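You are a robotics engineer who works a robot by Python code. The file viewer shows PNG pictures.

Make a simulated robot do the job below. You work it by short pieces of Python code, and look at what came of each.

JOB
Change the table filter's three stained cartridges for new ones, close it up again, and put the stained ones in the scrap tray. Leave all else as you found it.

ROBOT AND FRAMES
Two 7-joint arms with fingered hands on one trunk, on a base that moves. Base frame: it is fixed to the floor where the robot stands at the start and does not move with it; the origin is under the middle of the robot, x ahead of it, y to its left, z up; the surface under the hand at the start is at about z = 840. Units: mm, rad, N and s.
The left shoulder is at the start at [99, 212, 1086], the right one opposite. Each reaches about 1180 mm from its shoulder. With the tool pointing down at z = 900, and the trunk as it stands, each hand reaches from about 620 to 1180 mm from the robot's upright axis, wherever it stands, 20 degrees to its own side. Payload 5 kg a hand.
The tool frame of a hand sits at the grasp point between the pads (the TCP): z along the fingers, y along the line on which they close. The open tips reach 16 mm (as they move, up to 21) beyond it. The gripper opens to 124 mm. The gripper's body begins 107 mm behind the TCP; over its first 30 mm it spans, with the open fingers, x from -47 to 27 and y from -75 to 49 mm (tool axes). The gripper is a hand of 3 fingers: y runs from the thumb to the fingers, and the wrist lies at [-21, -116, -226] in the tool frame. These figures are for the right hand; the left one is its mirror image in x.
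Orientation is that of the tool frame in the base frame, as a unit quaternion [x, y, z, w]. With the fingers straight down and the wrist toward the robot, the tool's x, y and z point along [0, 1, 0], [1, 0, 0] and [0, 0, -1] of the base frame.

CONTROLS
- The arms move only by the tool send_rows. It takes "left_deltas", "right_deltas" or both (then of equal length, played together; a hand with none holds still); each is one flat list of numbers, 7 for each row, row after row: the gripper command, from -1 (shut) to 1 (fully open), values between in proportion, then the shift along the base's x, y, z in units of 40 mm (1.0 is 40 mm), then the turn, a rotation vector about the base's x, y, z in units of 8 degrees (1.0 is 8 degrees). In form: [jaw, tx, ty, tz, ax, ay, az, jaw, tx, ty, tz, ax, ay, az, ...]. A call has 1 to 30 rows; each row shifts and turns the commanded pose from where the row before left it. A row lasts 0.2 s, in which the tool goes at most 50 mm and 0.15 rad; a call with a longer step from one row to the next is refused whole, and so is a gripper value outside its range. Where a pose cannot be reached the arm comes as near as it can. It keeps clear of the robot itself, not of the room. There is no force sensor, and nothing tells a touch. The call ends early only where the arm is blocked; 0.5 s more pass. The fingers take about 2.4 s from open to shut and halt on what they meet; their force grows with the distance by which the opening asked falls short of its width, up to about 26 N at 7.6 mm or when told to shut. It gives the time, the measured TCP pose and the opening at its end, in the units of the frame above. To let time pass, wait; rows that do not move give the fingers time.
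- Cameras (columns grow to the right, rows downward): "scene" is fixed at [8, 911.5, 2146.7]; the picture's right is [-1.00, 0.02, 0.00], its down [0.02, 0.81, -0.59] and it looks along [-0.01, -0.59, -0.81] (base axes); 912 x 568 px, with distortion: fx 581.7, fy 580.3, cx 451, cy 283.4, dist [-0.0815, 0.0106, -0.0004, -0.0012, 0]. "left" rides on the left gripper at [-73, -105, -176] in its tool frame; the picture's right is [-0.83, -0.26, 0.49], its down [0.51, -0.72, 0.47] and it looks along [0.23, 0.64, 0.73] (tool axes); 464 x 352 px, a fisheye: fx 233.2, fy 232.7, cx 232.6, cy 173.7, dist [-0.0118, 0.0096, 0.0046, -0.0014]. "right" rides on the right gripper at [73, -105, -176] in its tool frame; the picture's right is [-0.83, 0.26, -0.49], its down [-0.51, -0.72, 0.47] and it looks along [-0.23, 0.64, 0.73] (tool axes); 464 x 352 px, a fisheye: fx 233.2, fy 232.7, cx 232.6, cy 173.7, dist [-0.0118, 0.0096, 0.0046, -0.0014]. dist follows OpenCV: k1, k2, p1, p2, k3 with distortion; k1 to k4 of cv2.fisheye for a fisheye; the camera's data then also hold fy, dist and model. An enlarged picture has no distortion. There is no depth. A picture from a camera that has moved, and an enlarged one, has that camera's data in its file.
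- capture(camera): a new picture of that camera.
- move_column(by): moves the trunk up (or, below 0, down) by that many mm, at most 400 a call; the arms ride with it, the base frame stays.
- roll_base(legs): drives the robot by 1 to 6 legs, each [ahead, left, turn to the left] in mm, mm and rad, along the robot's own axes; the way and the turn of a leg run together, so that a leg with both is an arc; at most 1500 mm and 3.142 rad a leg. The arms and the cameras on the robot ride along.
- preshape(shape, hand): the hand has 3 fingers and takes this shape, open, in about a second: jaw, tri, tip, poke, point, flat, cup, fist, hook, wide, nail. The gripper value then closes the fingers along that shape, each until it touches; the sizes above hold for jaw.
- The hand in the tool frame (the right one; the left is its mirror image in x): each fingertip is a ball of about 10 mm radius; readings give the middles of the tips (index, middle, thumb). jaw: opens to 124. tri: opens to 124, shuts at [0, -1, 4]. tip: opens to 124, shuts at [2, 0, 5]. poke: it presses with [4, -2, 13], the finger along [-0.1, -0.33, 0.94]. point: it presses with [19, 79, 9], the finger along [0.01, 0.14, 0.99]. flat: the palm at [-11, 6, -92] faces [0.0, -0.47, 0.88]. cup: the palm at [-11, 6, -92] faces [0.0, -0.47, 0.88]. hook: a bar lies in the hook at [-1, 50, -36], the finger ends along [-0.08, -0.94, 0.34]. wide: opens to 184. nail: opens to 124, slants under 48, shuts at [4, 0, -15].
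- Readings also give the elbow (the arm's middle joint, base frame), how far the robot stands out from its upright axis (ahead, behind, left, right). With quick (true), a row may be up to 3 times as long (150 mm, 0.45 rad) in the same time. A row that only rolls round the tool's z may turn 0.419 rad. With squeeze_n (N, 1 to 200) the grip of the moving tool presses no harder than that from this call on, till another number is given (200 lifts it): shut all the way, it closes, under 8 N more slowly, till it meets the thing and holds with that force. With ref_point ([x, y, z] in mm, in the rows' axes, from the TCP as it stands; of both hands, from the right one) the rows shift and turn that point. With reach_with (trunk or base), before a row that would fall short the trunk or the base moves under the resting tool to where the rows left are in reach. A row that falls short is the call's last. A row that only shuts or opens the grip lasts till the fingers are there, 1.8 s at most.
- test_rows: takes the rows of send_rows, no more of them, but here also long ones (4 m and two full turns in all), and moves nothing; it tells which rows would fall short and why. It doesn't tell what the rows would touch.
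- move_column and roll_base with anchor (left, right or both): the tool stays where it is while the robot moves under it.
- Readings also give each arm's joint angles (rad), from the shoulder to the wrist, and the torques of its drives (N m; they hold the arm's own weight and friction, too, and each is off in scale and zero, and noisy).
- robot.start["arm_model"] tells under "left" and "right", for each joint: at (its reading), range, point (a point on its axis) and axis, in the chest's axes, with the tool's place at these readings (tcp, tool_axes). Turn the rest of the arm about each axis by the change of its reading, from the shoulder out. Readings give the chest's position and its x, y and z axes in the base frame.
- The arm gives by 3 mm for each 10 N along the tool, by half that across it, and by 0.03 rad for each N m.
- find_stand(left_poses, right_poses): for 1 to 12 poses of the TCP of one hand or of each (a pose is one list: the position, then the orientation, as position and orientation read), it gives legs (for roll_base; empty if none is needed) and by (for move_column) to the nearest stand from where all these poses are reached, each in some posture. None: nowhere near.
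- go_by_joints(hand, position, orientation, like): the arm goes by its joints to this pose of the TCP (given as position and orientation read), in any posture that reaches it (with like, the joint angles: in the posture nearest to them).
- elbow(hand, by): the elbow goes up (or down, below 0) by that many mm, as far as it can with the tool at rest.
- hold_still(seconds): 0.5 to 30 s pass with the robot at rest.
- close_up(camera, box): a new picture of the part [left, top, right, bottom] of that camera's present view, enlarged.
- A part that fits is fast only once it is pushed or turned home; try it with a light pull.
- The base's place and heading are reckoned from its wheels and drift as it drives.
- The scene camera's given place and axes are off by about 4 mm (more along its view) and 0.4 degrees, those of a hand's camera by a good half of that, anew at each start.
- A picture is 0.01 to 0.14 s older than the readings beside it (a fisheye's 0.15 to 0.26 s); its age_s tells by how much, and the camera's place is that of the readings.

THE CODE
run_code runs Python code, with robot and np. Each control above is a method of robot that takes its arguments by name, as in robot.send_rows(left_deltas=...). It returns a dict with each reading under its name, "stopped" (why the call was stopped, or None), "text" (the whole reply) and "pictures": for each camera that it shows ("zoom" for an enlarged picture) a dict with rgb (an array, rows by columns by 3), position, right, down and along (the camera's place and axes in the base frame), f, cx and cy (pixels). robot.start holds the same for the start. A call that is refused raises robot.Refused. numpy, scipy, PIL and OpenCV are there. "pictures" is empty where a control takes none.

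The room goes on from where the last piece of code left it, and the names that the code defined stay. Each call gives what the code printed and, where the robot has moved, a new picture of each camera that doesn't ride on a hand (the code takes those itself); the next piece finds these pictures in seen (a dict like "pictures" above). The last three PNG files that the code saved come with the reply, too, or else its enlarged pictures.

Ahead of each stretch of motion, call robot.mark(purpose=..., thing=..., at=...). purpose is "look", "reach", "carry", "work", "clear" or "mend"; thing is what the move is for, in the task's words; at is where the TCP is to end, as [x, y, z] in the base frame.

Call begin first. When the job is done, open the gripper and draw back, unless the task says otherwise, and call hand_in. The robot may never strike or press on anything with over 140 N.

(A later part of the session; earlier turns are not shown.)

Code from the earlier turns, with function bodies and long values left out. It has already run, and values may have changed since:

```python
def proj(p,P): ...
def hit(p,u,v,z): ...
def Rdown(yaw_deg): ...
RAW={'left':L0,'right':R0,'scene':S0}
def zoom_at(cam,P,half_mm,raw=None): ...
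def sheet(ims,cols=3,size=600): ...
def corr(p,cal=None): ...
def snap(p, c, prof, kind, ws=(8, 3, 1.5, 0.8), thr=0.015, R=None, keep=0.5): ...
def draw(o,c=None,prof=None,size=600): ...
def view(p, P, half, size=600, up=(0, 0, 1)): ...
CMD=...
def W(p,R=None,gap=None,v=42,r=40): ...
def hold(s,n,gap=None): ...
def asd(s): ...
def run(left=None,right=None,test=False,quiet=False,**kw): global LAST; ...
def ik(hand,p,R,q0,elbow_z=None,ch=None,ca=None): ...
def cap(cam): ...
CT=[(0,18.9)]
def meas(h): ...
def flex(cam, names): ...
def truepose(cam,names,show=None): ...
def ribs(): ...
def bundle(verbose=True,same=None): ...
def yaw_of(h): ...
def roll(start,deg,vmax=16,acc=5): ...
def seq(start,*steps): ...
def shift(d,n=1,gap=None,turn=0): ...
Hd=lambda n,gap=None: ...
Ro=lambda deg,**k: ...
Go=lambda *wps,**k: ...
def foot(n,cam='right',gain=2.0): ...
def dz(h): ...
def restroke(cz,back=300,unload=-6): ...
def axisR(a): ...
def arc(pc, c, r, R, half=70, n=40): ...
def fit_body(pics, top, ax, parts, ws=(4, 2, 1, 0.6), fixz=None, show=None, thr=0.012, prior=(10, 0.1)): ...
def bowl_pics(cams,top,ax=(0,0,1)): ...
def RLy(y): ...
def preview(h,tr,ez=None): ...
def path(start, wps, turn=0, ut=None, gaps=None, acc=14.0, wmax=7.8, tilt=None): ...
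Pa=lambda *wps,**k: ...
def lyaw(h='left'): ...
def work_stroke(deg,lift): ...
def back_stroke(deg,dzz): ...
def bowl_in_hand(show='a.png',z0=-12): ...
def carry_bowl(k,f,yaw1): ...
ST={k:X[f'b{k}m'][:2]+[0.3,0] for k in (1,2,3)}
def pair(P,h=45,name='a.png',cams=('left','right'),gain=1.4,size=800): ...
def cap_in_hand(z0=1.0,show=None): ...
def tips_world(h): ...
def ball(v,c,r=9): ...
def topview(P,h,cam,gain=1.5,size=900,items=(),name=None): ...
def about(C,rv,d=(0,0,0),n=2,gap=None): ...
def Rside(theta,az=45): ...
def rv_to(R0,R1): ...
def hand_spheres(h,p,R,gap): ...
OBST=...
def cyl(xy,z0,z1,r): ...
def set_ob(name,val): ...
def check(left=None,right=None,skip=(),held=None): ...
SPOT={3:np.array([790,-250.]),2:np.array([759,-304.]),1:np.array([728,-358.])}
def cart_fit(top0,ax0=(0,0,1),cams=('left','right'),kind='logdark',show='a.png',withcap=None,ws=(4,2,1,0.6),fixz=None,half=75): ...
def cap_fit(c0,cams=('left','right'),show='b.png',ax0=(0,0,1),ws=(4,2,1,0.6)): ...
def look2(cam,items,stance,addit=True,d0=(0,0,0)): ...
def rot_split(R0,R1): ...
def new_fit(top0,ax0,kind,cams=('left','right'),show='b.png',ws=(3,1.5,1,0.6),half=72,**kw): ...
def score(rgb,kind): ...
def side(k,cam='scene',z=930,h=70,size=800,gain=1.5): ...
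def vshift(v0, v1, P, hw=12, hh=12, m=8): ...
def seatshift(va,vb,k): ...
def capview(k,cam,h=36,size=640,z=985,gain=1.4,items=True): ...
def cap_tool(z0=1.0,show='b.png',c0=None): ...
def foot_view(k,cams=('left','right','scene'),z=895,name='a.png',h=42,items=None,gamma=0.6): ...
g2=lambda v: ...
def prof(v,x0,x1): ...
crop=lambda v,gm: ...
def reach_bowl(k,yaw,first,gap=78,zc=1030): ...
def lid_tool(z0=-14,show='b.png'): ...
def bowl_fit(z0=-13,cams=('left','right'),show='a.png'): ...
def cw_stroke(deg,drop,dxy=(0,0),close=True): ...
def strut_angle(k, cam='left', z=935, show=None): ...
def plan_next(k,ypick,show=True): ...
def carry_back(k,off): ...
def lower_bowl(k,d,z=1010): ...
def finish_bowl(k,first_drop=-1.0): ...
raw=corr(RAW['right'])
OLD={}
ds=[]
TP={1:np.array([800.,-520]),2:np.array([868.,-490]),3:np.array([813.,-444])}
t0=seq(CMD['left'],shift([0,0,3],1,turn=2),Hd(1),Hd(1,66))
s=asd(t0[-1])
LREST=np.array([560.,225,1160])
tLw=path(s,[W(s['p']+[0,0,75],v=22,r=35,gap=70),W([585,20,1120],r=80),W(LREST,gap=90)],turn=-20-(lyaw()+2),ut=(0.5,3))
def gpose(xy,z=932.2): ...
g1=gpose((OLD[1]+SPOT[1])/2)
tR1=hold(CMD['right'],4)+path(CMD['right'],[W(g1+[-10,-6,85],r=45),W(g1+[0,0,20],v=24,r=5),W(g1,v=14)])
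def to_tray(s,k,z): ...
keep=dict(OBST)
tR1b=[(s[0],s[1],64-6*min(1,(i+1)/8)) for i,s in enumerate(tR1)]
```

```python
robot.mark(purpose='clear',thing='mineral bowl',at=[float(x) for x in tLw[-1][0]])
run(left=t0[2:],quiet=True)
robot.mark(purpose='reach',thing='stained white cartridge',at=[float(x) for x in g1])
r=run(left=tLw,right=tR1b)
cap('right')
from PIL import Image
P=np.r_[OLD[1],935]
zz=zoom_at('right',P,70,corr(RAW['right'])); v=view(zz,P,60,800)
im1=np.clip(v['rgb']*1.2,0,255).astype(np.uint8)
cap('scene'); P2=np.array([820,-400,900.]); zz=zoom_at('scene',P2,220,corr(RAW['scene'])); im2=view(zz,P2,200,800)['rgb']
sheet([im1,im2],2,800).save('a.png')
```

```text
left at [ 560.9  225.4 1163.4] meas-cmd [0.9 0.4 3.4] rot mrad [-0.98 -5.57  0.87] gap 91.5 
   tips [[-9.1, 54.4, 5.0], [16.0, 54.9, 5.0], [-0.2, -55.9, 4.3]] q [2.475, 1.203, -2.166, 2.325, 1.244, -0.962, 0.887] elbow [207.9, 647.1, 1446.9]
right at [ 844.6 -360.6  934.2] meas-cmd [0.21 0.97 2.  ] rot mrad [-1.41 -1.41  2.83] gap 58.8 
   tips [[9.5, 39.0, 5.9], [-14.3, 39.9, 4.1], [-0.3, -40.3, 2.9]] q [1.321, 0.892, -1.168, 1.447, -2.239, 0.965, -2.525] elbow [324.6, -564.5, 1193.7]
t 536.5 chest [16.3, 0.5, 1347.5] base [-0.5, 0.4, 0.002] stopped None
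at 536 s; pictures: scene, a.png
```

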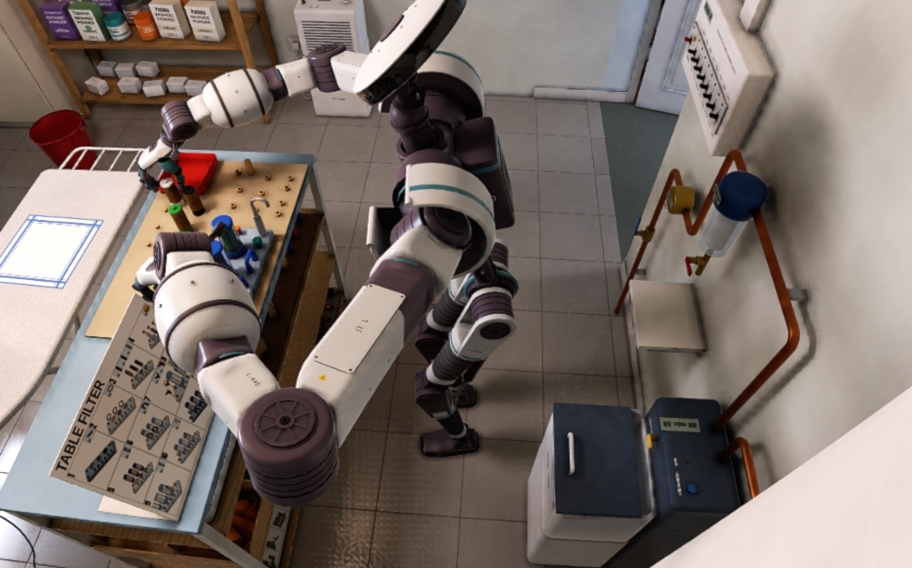

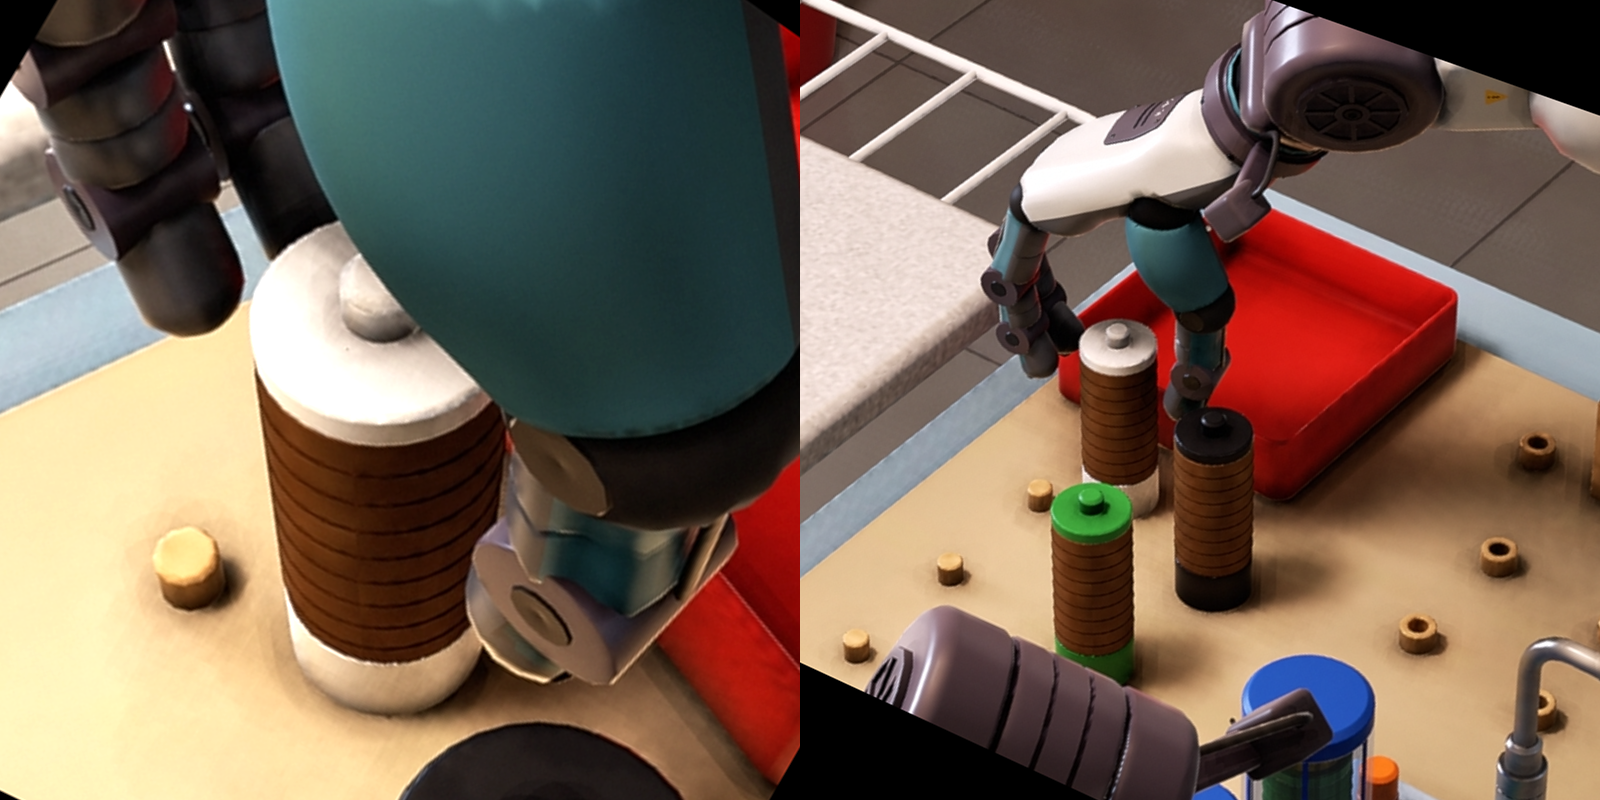

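```python
robot.mark(purpose='reach',thing='stained white cartridge',at=[float(x) for x in g1])
r=run(right=hold(CMD['right'],1,0))
TP={1:(798,-521),2:(870,-505),3:(812,-443)}
e,tr=to_tray(CMD['right'],1,934.0)
set_ob('old1',None)
check(right=tr,held={'right':(-15,83,19)})
run(right=tr,test=True)
cap('right')
P=np.r_[TP[1],870]
zz=zoom_at('right',np.r_[OLD[1],935],70,corr(RAW['right'])); v=view(zz,np.r_[OLD[1],935],60,800)
im1=np.clip(v['rgb']*1.2,0,255).astype(np.uint8)
cap('scene'); P2=np.array([835,-470,880.]); zz=zoom_at('scene',P2,160,corr(RAW['scene'])); v=view(zz,P2,140,800)
sheet([im1,v['rgb']],2,800).save('a.png')
```

```text
right at [ 844.4 -360.3  934.1] meas-cmd [0.01 1.27 1.9 ] rot mrad [-1.41 -1.41  4.24] gap 32.5 
   tips [[8.2, 23.2, 5.3], [-15.9, 24.6, 3.8], [-0.4, -27.5, 3.0]] q [1.321, 0.892, -1.168, 1.447, -2.239, 0.965, -2.525] elbow [324.6, -564.5, 1193.7]
t 538.2 chest [16.1, 0.7, 1347.4] base [-0.5, 0.4, 0.002] stopped None
14 rows; close: {('right load', 'studk'): (14, 0), ('right load', 'tray'): (17, 11), ('right', 'old2'): (24, 0), ('right', 'tray'): (33, 13), ('right load', 'old2'): (43, 0), 'hands': (465, 2)}
14 rows: every row is in reach
right fingertips at the last pose, as now bent (base frame): [[823.0, -509.0, 931.0], [824.0, -534.0, 932.0], [772.0, -518.0, 933.0]]
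at 538 s; pictures: scene, a.png
```

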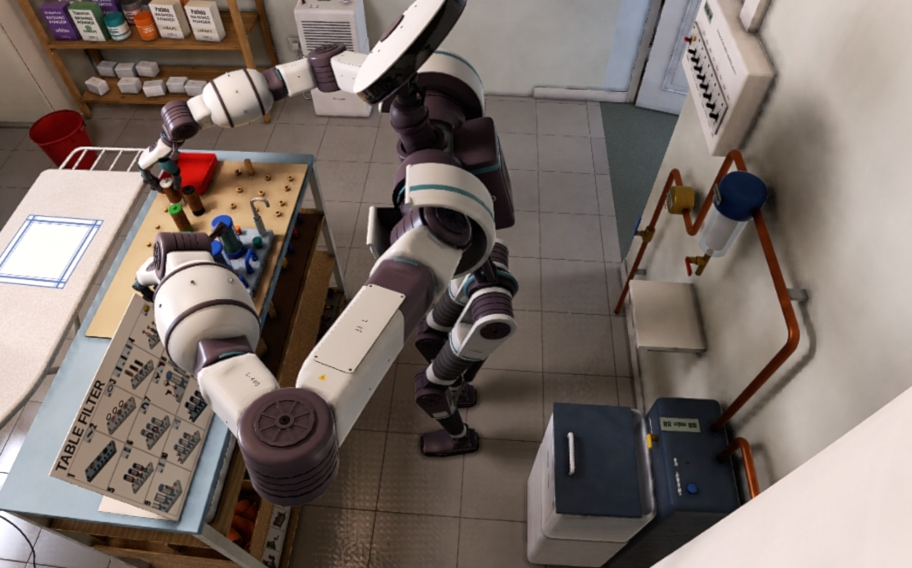

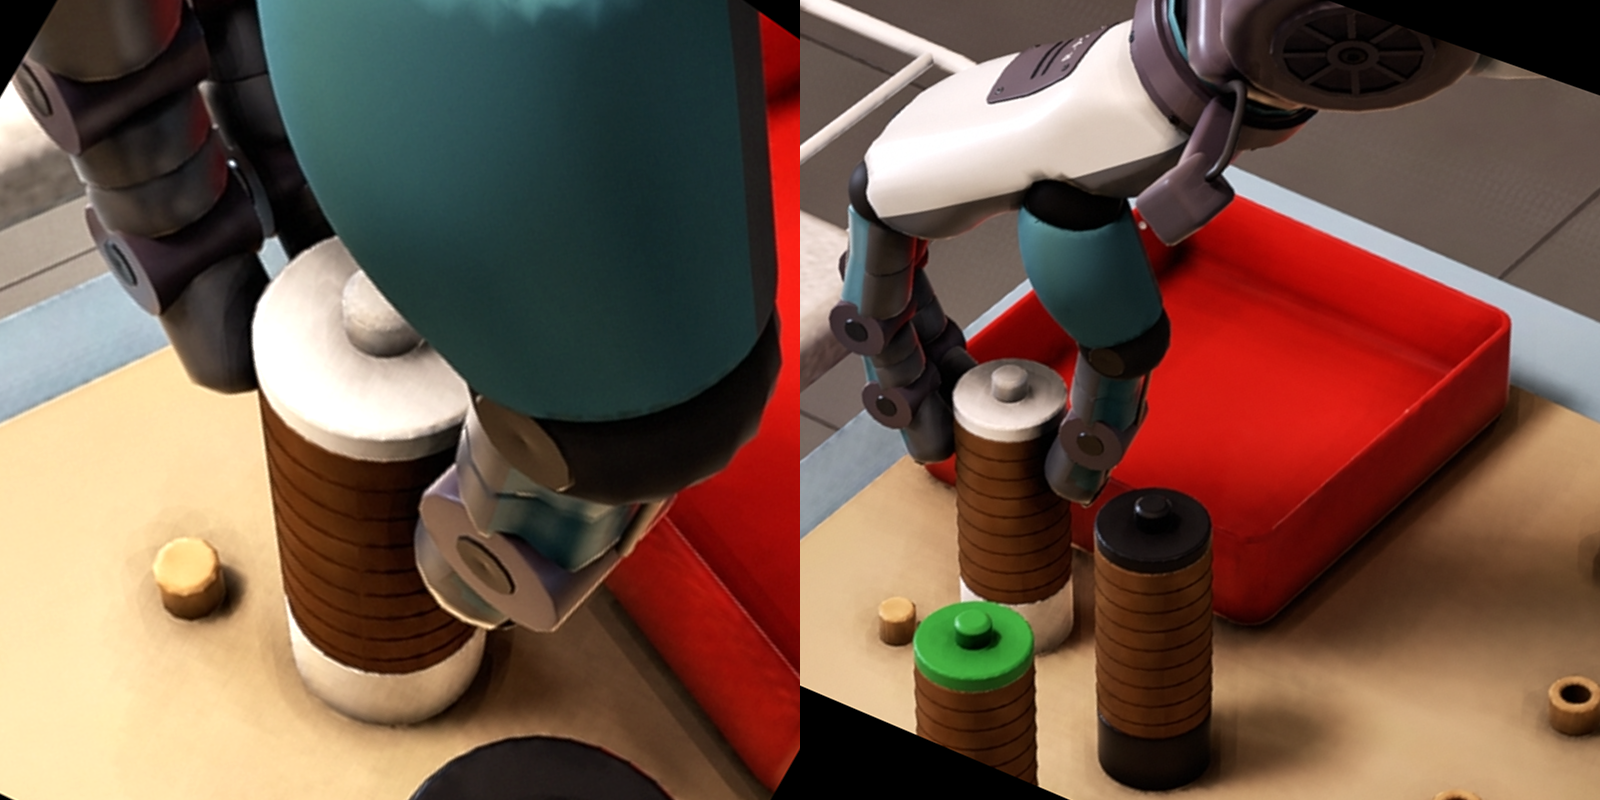

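```python
robot.mark(purpose='carry',thing='stained white cartridge',at=[float(x) for x in e])
r=run(right=tr)
print('dz',dz('right'))
cap('right'); P=np.r_[TP[1],890]
zz=zoom_at('right',P,70,corr(RAW['right'])); v=view(zz,P,65,800)
im1=np.clip(255*(v['rgb']/255.)**0.7,0,255).astype(np.uint8)
cap('scene'); P2=np.array([825,-490,890.]); zz=zoom_at('scene',P2,130,corr(RAW['scene'])); v=view(zz,P2,120,800)
sheet([im1,v['rgb']],2,800).save('a.png')
```

```text
right at [ 799.7 -518.3  939.1] meas-cmd [ 0.9 -0.1  5.1] rot mrad [-0.   -2.83  4.24] gap 30.9 
   tips [[9.1, 22.6, 4.8], [-14.4, 24.7, 3.7], [0.1, -26.9, 2.7]] q [1.262, 1.093, -1.119, 1.407, -2.023, 0.843, -2.787] elbow [251.7, -624.2, 1218.4]
t 541.3 chest [15.9, 0.8, 1347.5] base [-0.5, 0.4, 0.002] stopped None
dz 5.100000000000023
at 544 s; pictures: scene, a.png
```

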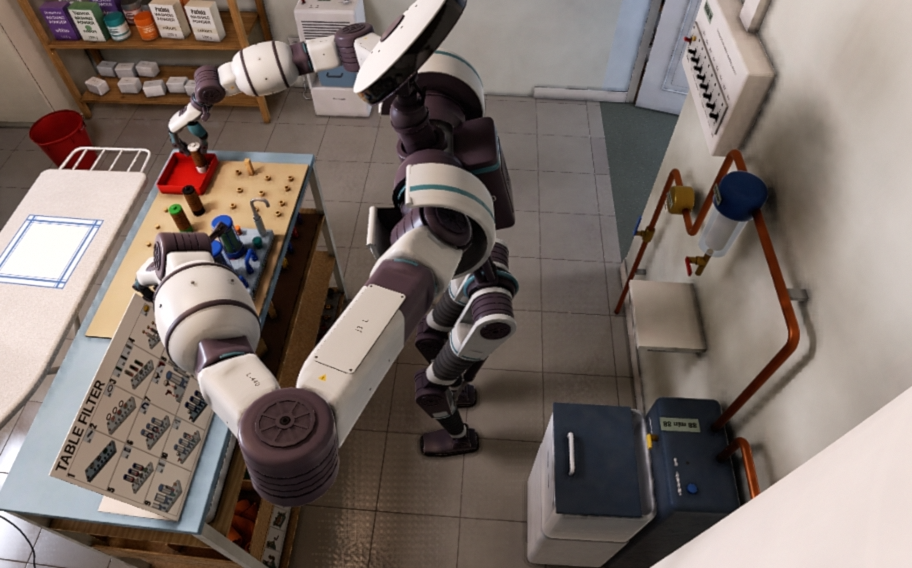

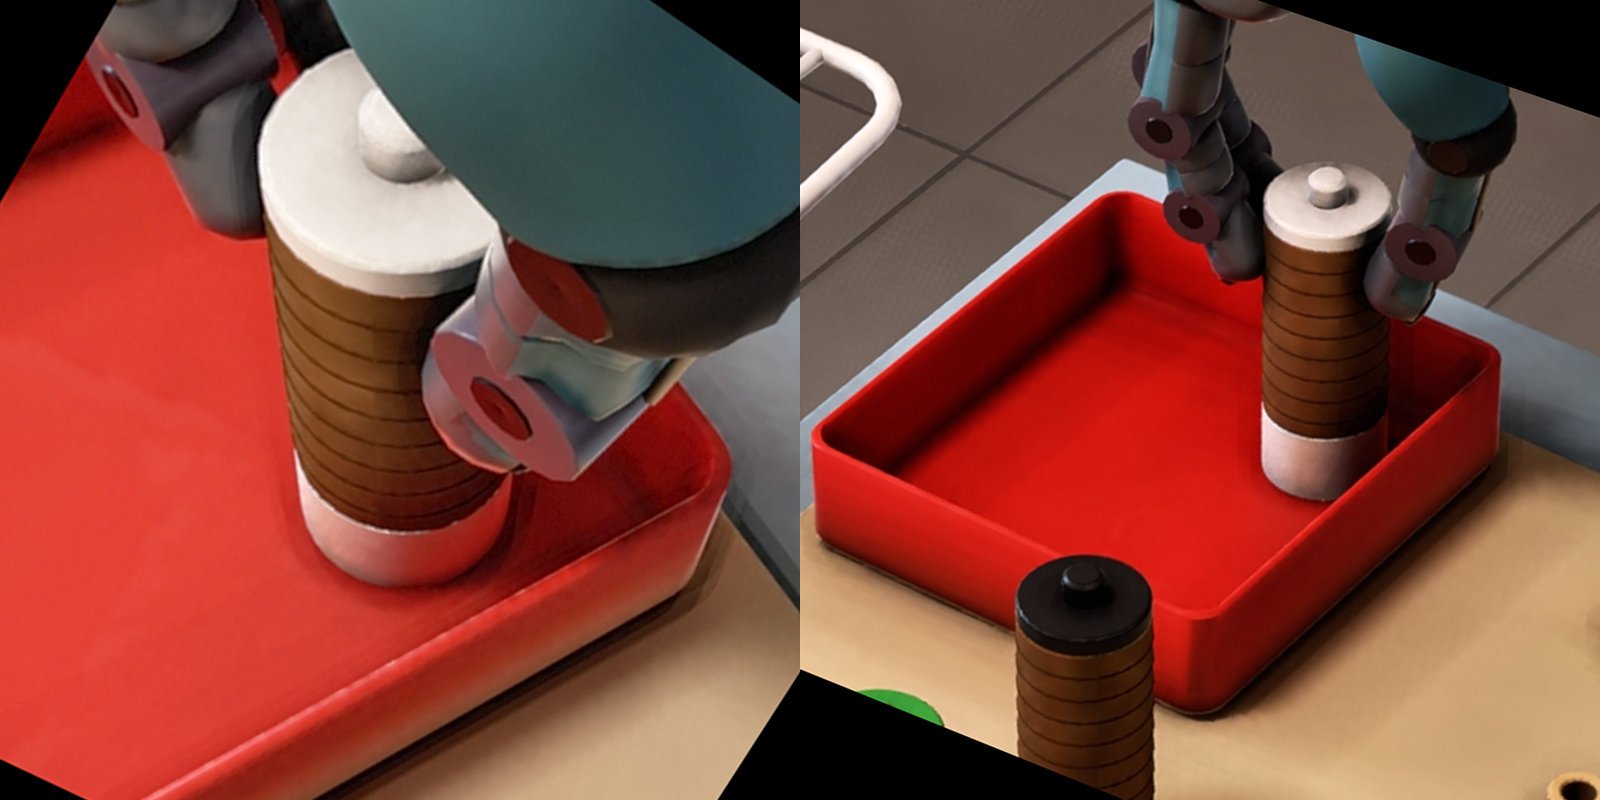

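```python
set_ob('in1',cyl((798.5,-521),856,953,19))
def to_next(s,k):
    c=s['p']; g=gpose(OLD[k])+[1.4,-0.6,0]
    return g,path(s,[W(c+[0,0,66],v=28,r=30),W(g+[0,0,70],r=32,gap=58),W(g+[0,0,12],v=22,r=4),W(g,v=10)])
rel=shift([0,0,2.2],1,gap=54)(CMD['right'])
g2,t2=to_next(asd(rel[-1]),2)
check(right=rel+t2)
print(g2)
# tray spots
for sp2 in [(870,-505),(872,-495),(872,-485),(872,-520)]:
    s=(gpose(sp2,936.5),Rdown(0),54.)
    print(sp2,end=' '); check(right=[s],skip=('old2','old3'))
set_ob('in2',cyl((872,-495),856,953,19))
for sp3 in [(812,-443),(806,-441),(820,-441)]:
    s=(gpose(sp3,936.5),Rdown(0),54.)
    print(sp3,end=' '); check(right=[s],skip=('old2','old3'),held={'right':(-15,83,19)})
set_ob('in2',None)
```

```text
15 rows; close: {('right', 'in1'): (7, 0), ('right', 'old2'): (9, 14), ('right', 'tray'): (32, 0), ('right', 'old3'): (43, 14), 'hands': (419, 10)}
[ 770.4  -327.97  932.2 ]
(870, -505) 1 rows; close: {('right', 'in1'): (3, 0), ('right', 'tray'): (32, 0), 'hands': (610, 0)}
(872, -495) 1 rows; close: {('right', 'in1'): (11, 0), ('right', 'tray'): (32, 0), 'hands': (601, 0)}
(872, -485) 1 rows; close: {('right', 'in1'): (18, 0), ('right', 'tray'): (32, 0), 'hands': (592, 0)}
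(872, -520) 1 rows; close: {('right', 'in1'): (0, 0), ('right', 'tray'): (32, 0), 'hands': (625, 0)}
(812, -443) 1 rows; close: {('right', 'in2'): (12, 0), ('right load', 'tray'): (15, 0), ('right', 'tray'): (33, 0), ('right load', 'in2'): (44, 0), 'hands': (538, 0)}
(806, -441) 1 rows; close: {('right load', 'tray'): (13, 0), ('right', 'in2'): (16, 0), ('right', 'tray'): (32, 0), 'hands': (536, 0)}
(820, -441) 1 rows; close: {('right', 'in2'): (12, 0), ('right load', 'tray'): (12, 0), ('right', 'tray'): (36, 0), ('right load', 'in2'): (39, 0), 'hands': (538, 0)}
at 544 s; pictures: none, as the robot has not moved
```

```python
TP[2]=(872,-493); TP[3]=(808,-442)
robot.mark(purpose='clear',thing='stained white cartridge',at=[float(x) for x in rel[-1][0]])
run(right=rel,quiet=True)
robot.mark(purpose='reach',thing='stained black cartridge',at=[float(x) for x in g2])
r=run(right=t2)
def two(P,P2,h2=170,name='a.png'):
    cap('right'); zz=zoom_at('right',P,70,corr(RAW['right'])); v=view(zz,P,65,800)
    im1=np.clip(255*(v['rgb']/255.)**0.7,0,255).astype(np.uint8)
    cap('scene'); zz=zoom_at('scene',P2,h2*1.1,corr(RAW['scene'])); v=view(zz,P2,h2,800)
    sheet([im1,v['rgb']],2,800).save(name)
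two(np.r_[OLD[2],925],np.array([810,-420,900.]))
```

```text
right at [ 771.1 -328.3  935.1] meas-cmd [ 0.7  -0.33  2.9 ] rot mrad [-1.41 -1.41  2.83] gap 57.1 
   tips [[9.0, 38.1, 4.8], [-14.8, 38.0, 5.6], [0.1, -40.0, 4.0]] q [1.262, 0.988, -1.168, 1.703, -2.332, 1.03, -2.347] elbow [287.2, -594.6, 1195.3]
t 548.7 chest [15.4, -0.4, 1346.3] base [-0.5, 0.4, 0.002] stopped None
at 549 s; pictures: scene, a.png
```

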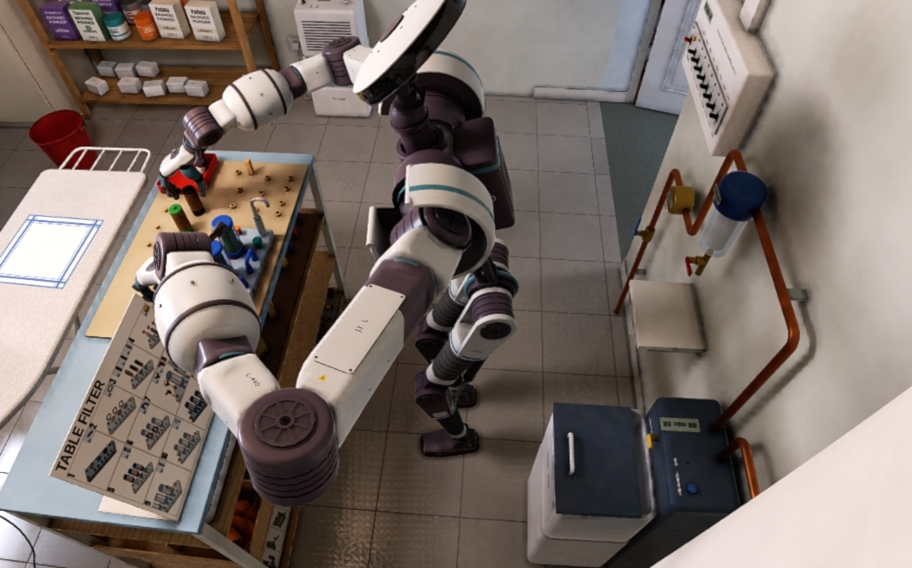

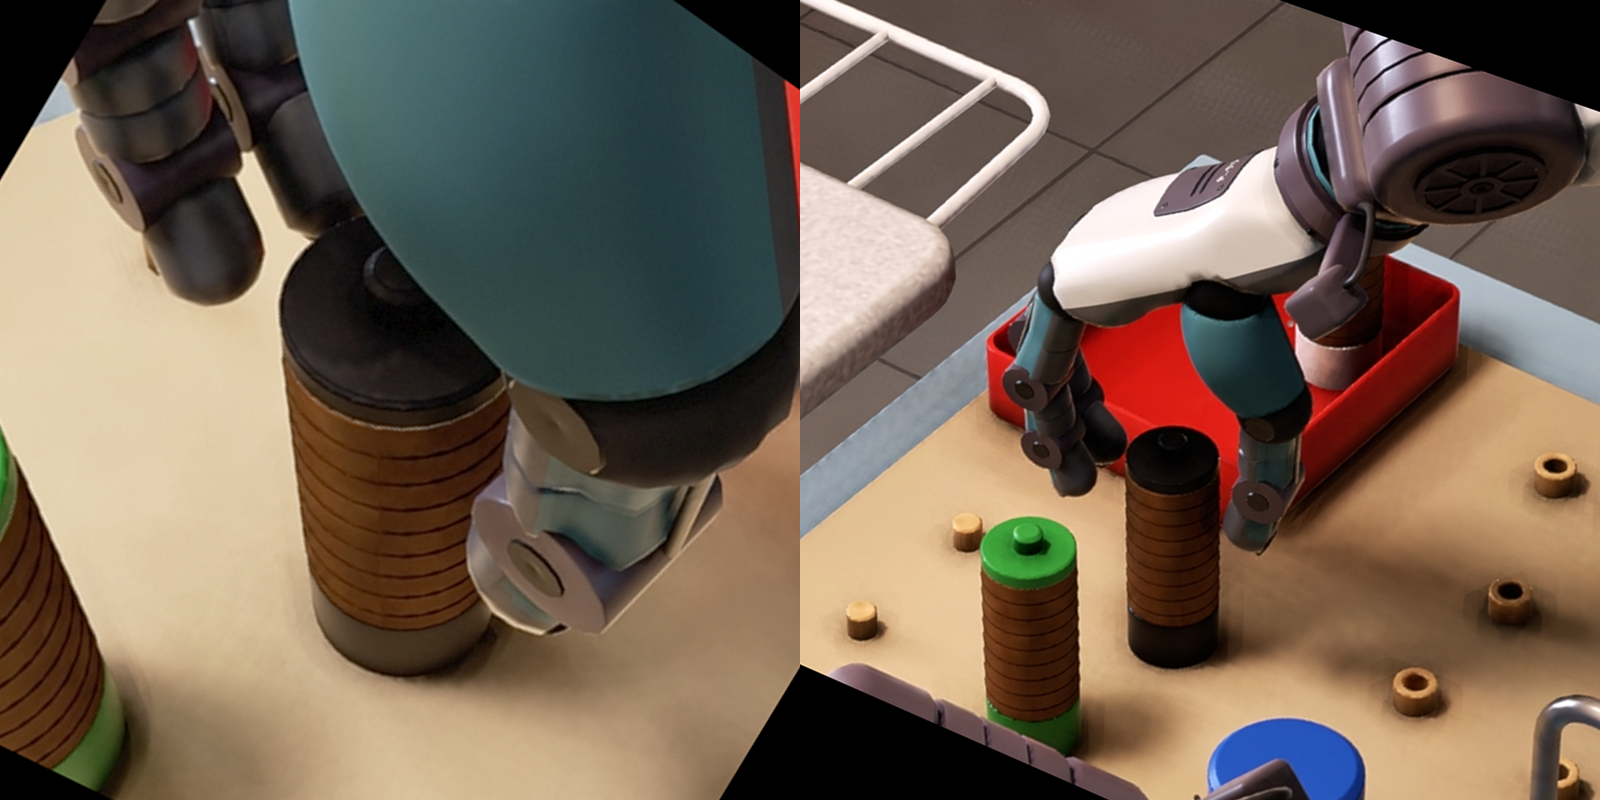

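```python
robot.mark(purpose='reach',thing='stained black cartridge',at=[float(x) for x in g2])
r=run(right=hold(CMD['right'],1,0))
gp=float(r['right_opening']) if 'right_opening' in r else None
print([k for k in r if 'open' in k or 'grip' in k], gp)
zm=meas('right')[0][2]
e,tr=to_tray(CMD['right'],2,zm+5.0-3.2)
set_ob('old2',None)
check(right=tr,held={'right':(-15,83,19)})
run(right=tr,test=True)
two(np.r_[OLD[2],925],np.array([810,-420,900.]))
```

```text
right at [ 770.8 -328.4  934.8] meas-cmd [ 0.4  -0.43  2.6 ] rot mrad [-1.41 -1.41  2.83] gap 30.2 
   tips [[7.8, 23.1, 4.8], [-16.6, 25.5, 4.9], [-0.2, -25.4, 2.6]] q [1.262, 0.988, -1.169, 1.705, -2.332, 1.03, -2.347] elbow [287.2, -593.2, 1193.4]
t 550.6 chest [15.5, -0.3, 1346.3] base [-0.5, 0.4, 0.002] stopped None
[] None
14 rows; close: {('right load', 'tray'): (15, 11), ('right', 'in1'): (24, 13), ('right', 'tray'): (34, 13), ('right', 'old3'): (39, 0), ('right load', 'in1'): (42, 8), ('right load', 'old3'): (43, 0), 'hands': (420, 2)}
14 rows: every row is in reach
right fingertips at the last pose, as now bent (base frame): [[896.0, -482.0, 934.0], [898.0, -506.0, 934.0], [847.0, -490.0, 936.0]]
at 551 s; pictures: scene, a.png
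```

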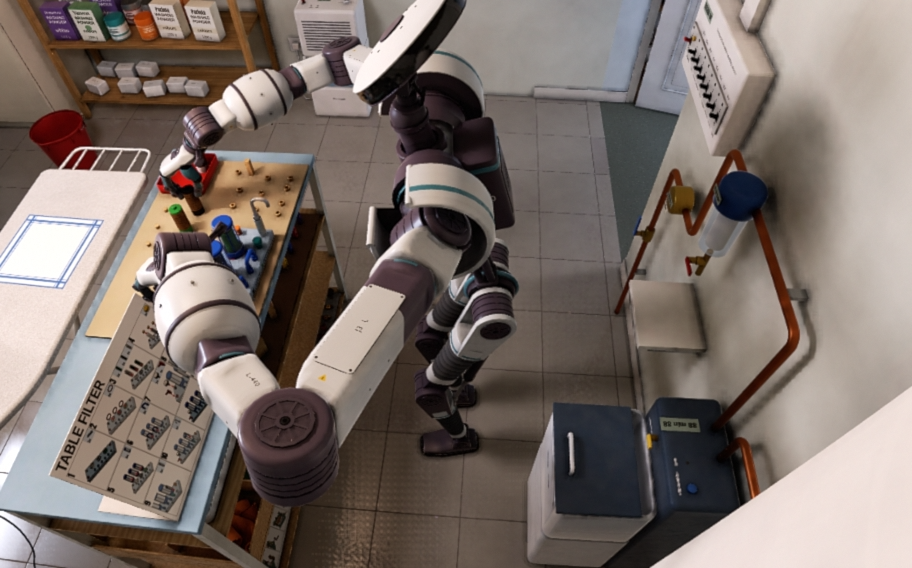

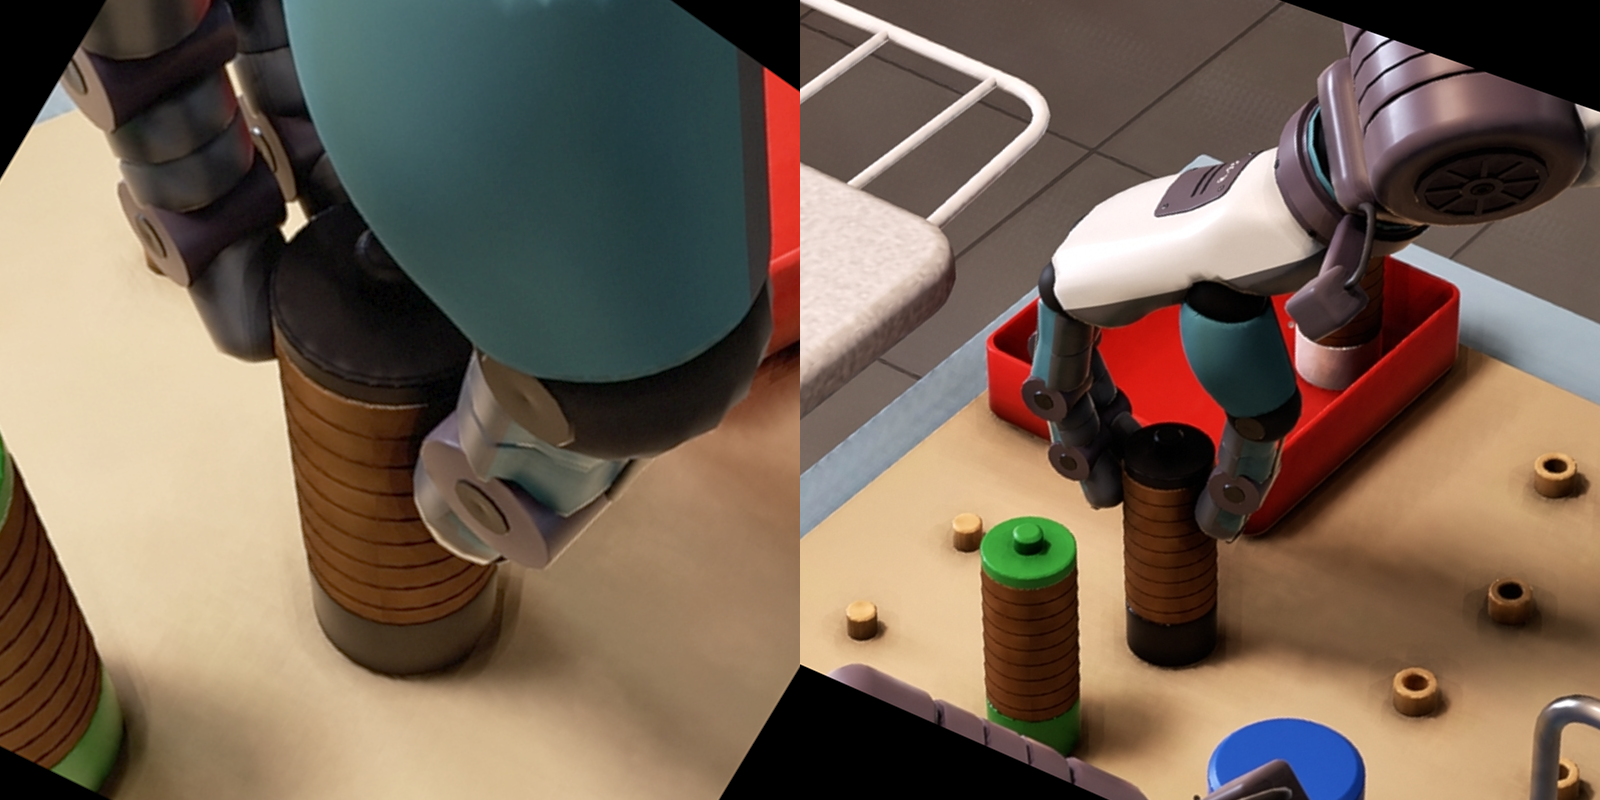

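```python
robot.mark(purpose='carry',thing='stained black cartridge',at=[float(x) for x in e])
r=run(right=tr)
print('dz',dz('right'))
two(np.r_[TP[2],895],np.array([835,-480,900.]),130)
set_ob('in2',cyl(TP[2],856,953,19))
rel=shift([0,0,0.8],1,gap=54)(CMD['right'])
g3,t3=to_next(asd(rel[-1]),3)
check(right=rel+t3); print(g3)
```

```text
right at [ 873.7 -490.3  939.5] meas-cmd [ 0.9 -0.1  2.9] rot mrad [-1.41 -1.41  4.24] gap 28.4 
   tips [[8.8, 22.7, 3.9], [-16.6, 25.5, 4.9], [-0.1, -26.3, 4.5]] q [1.339, 0.918, -1.112, 1.196, -2.032, 0.88, -2.862] elbow [317.7, -571.3, 1205.1]
t 553.9 chest [15.6, -0.3, 1346.4] base [-0.5, 0.4, 0.002] stopped None
dz 2.900000000000091
16 rows; close: {('right', 'in2'): (7, 0), ('right', 'old3'): (9, 14), ('right', 'in1'): (13, 0), ('right', 'tray'): (33, 0), 'hands': (345, 12)}
[ 788.63 -250.69  932.2 ]
at 554 s; pictures: scene, a.png
```

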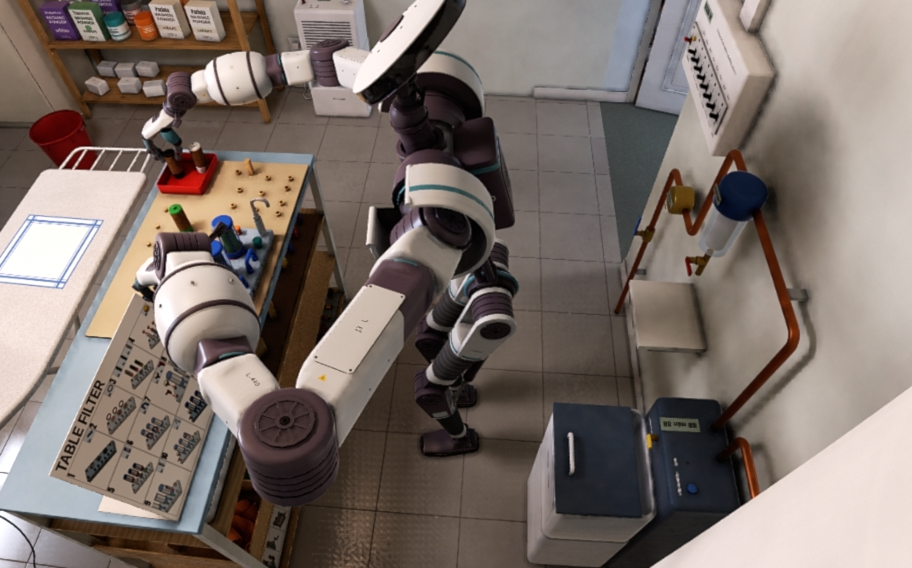

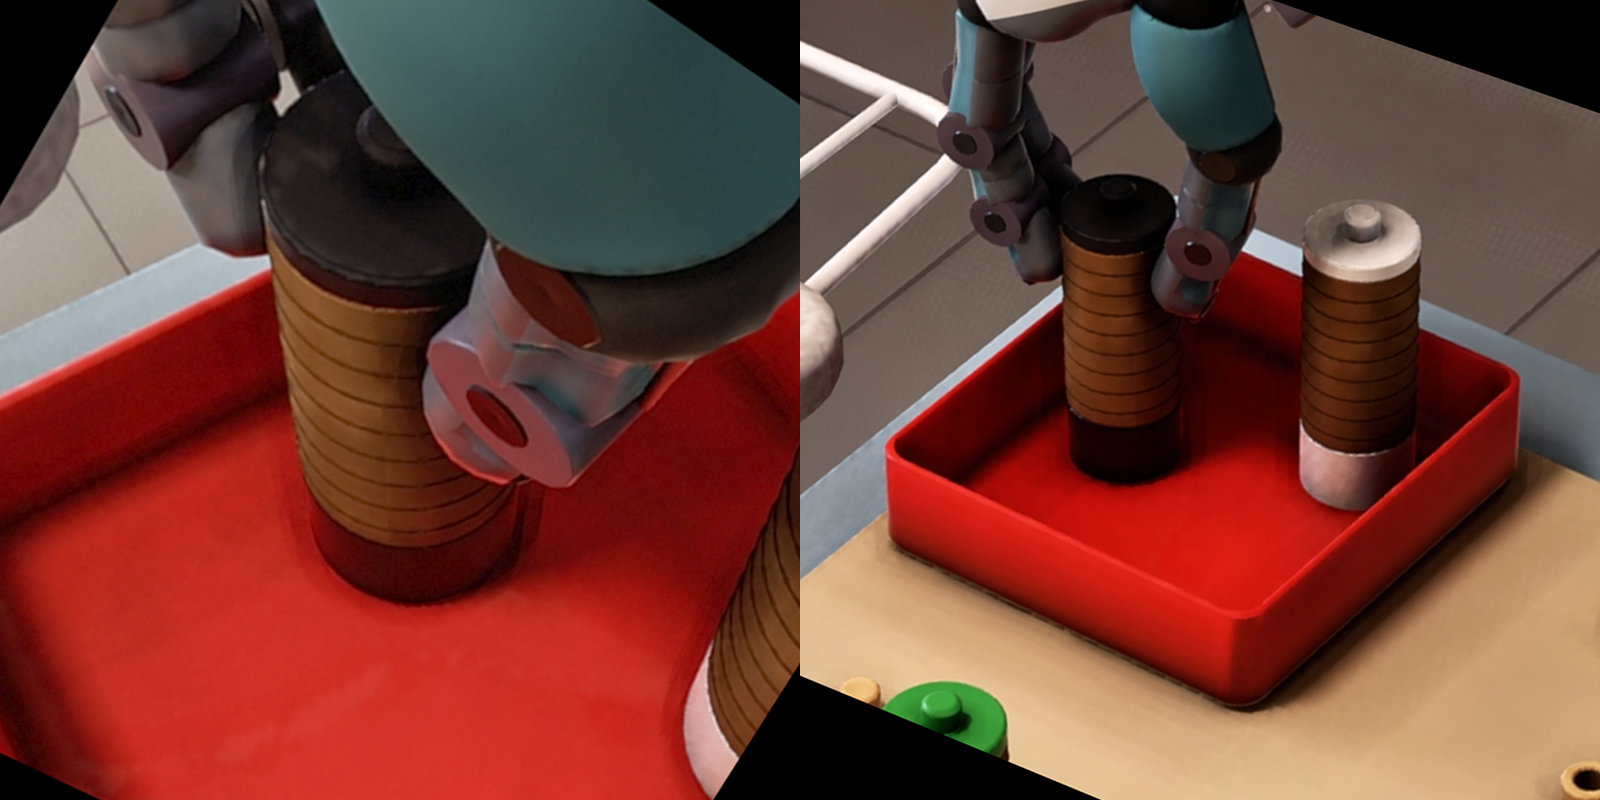

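```python
rel=hold(CMD['right'],1,54)
g3,t3=to_next(asd(rel[-1]),3)
robot.mark(purpose='clear',thing='stained black cartridge',at=[float(x) for x in rel[-1][0]])
run(right=rel,quiet=True)
robot.mark(purpose='reach',thing='stained green cartridge',at=[float(x) for x in g3])
r=run(right=t3)
two(np.r_[OLD[3],925],np.array([810,-380,900.]),190)
```

```text
right at [ 790.3 -249.7  933.7] meas-cmd [1.67 0.99 1.5 ] rot mrad [-0.   -0.    2.83] gap 56.8 
   tips [[9.8, 38.2, 4.8], [-15.9, 37.5, 5.4], [0.1, -38.5, 4.2]] q [1.297, 0.859, -1.203, 1.684, -2.4, 1.107, -2.26] elbow [330.3, -551.7, 1179.3]
t 558.7 chest [15.0, -0.7, 1347.5] base [-0.5, 0.4, 0.002] stopped None
at 559 s; pictures: scene, a.png
```

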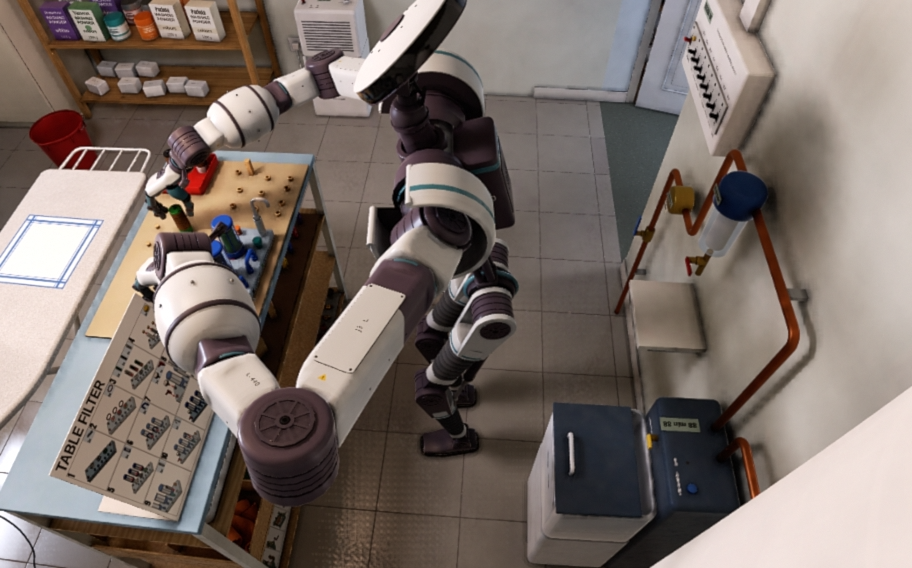

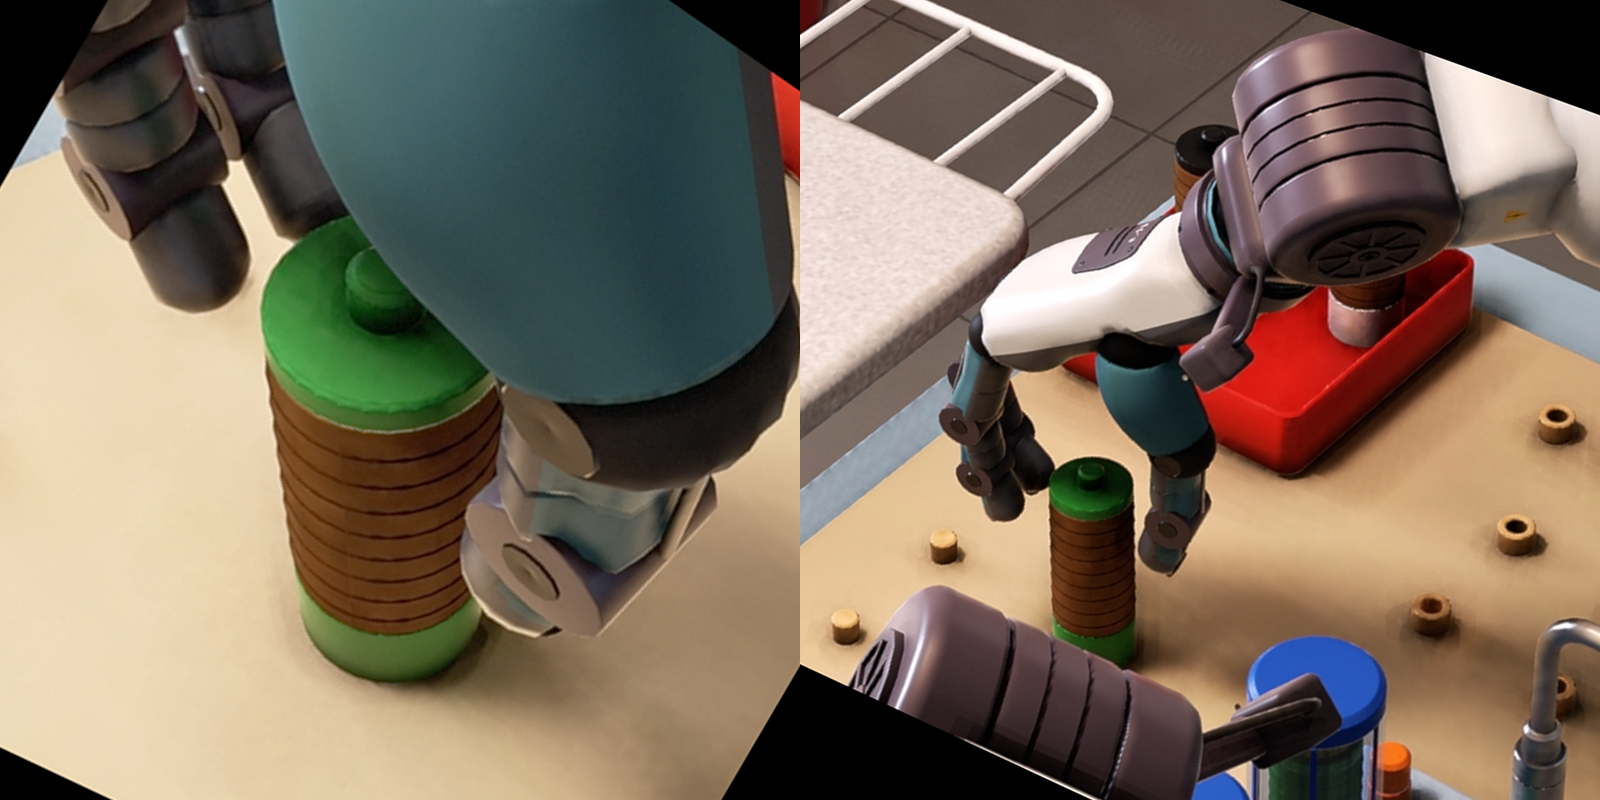

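```python
robot.mark(purpose='reach',thing='stained green cartridge',at=[float(x) for x in g3])
r=run(right=hold(CMD['right'],1,0))
zm=meas('right')[0][2]
e,tr=to_tray(CMD['right'],3,zm+5.0-3.4)
set_ob('old3',None)
check(right=tr,held={'right':(-15,83,19)})
run(right=tr,test=True)
two(np.r_[OLD[3],925],np.array([810,-380,900.]),190)
```

```text
right at [ 790.3 -249.8  933.5] meas-cmd [1.67 0.89 1.3 ] rot mrad [-1.41 -1.41  2.83] gap 28.6 
   tips [[9.1, 21.7, 5.0], [-16.6, 22.4, 3.9], [-0.3, -27.8, 3.3]] q [1.297, 0.859, -1.203, 1.686, -2.402, 1.107, -2.26] elbow [330.3, -551.7, 1179.3]
t 560.6 chest [15.1, -0.6, 1347.5] base [-0.5, 0.4, 0.002] stopped None
14 rows; close: {('right load', 'tray'): (13, 11), ('right', 'in2'): (21, 13), ('right', 'tray'): (35, 13), ('right', 'in1'): (44, 13), 'hands': (346, 1)}
14 rows: every row is in reach
right fingertips at the last pose, as now bent (base frame): [[831.0, -431.0, 933.0], [832.0, -456.0, 933.0], [782.0, -440.0, 934.0]]
at 561 s; pictures: scene, a.png
```

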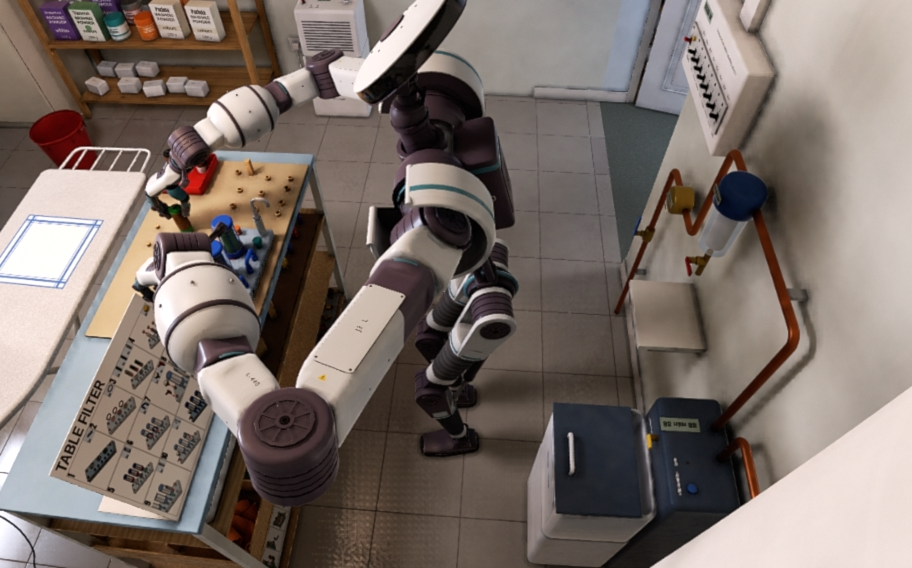

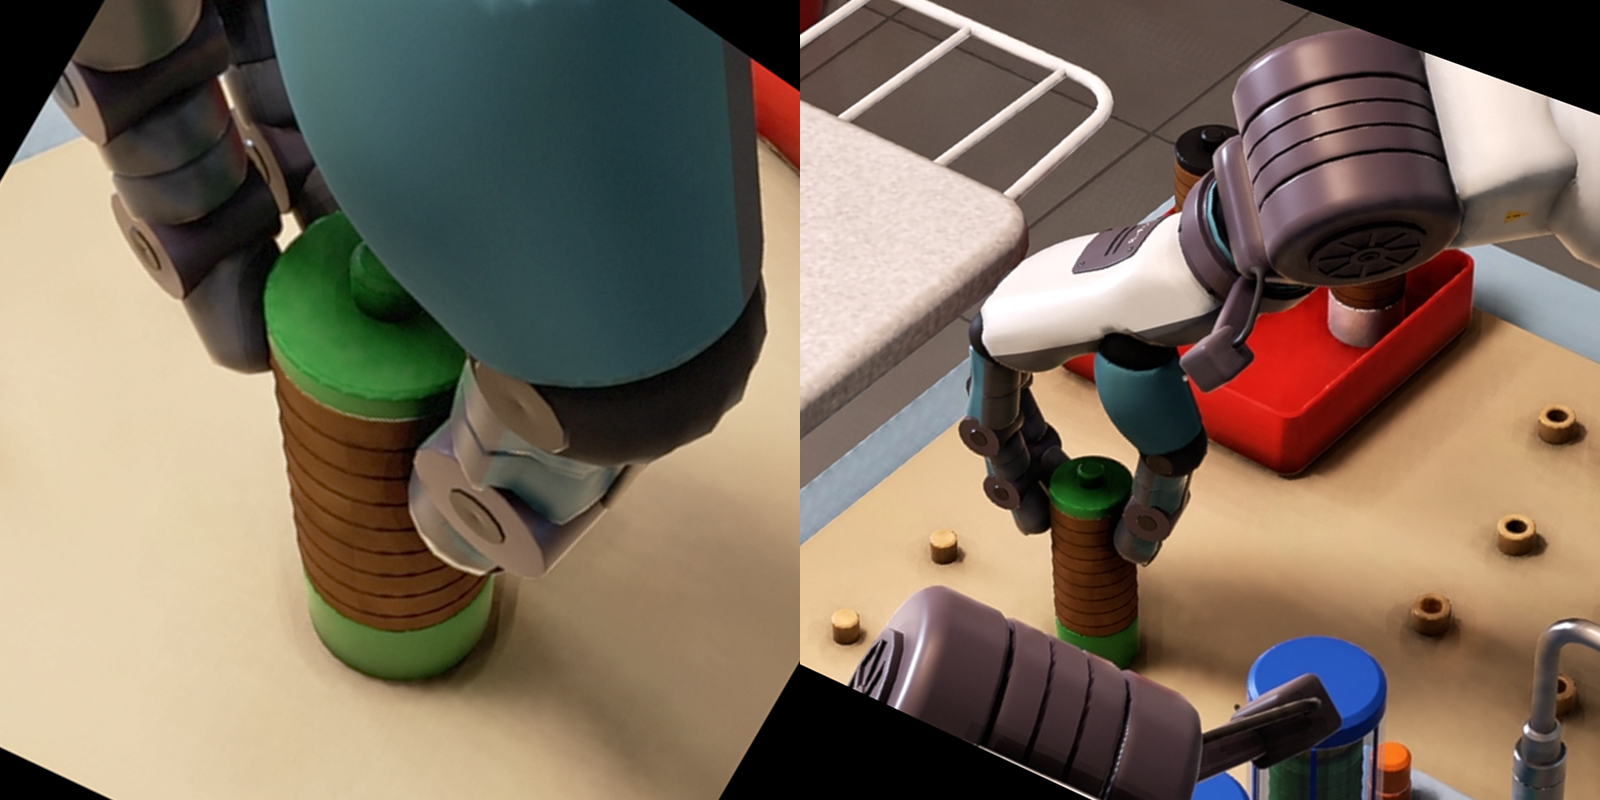

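```python
robot.mark(purpose='carry',thing='stained green cartridge',at=[float(x) for x in e])
r=run(right=tr)
print('dz',dz('right'))
two(np.r_[TP[3],895],np.array([830,-470,900.]),130)
set_ob('in3',cyl(TP[3],856,953,19))
rel=hold(CMD['right'],1,54)
s=asd(rel[-1]); c=s['p']
RREST=np.array([690.,-420,1130])
t4=path(s,[W(c+[0,0,70],v=28,r=32,gap=58),W(RREST,gap=100)])
check(right=rel+t4); run(right=rel+t4,test=True)
```

```text
right at [ 809.8 -440.3  937.4] meas-cmd [ 1.  -1.1  2.3] rot mrad [-0.   -0.    4.24] gap 27.8 
   tips [[8.2, 21.8, 4.9], [-15.9, 23.4, 3.8], [0.6, -27.2, 4.0]] q [1.281, 1.028, -1.145, 1.485, -2.149, 0.906, -2.618] elbow [278.4, -602.9, 1210.4]
t 563.8 chest [14.9, -0.5, 1347.5] base [-0.5, 0.4, 0.002] stopped None
dz 2.2999999999999545
11 rows; close: {('right', 'in3'): (6, 0), ('right', 'in2'): (13, 0), ('right', 'tray'): (31, 0), 'hands': (512, 10)}
11 rows: every row is in reach
right fingertips at the last pose, as now bent (base frame): [[712.0, -412.0, 1127.0], [713.0, -436.0, 1128.0], [663.0, -420.0, 1128.0]]
at 564 s; pictures: scene, a.png
```

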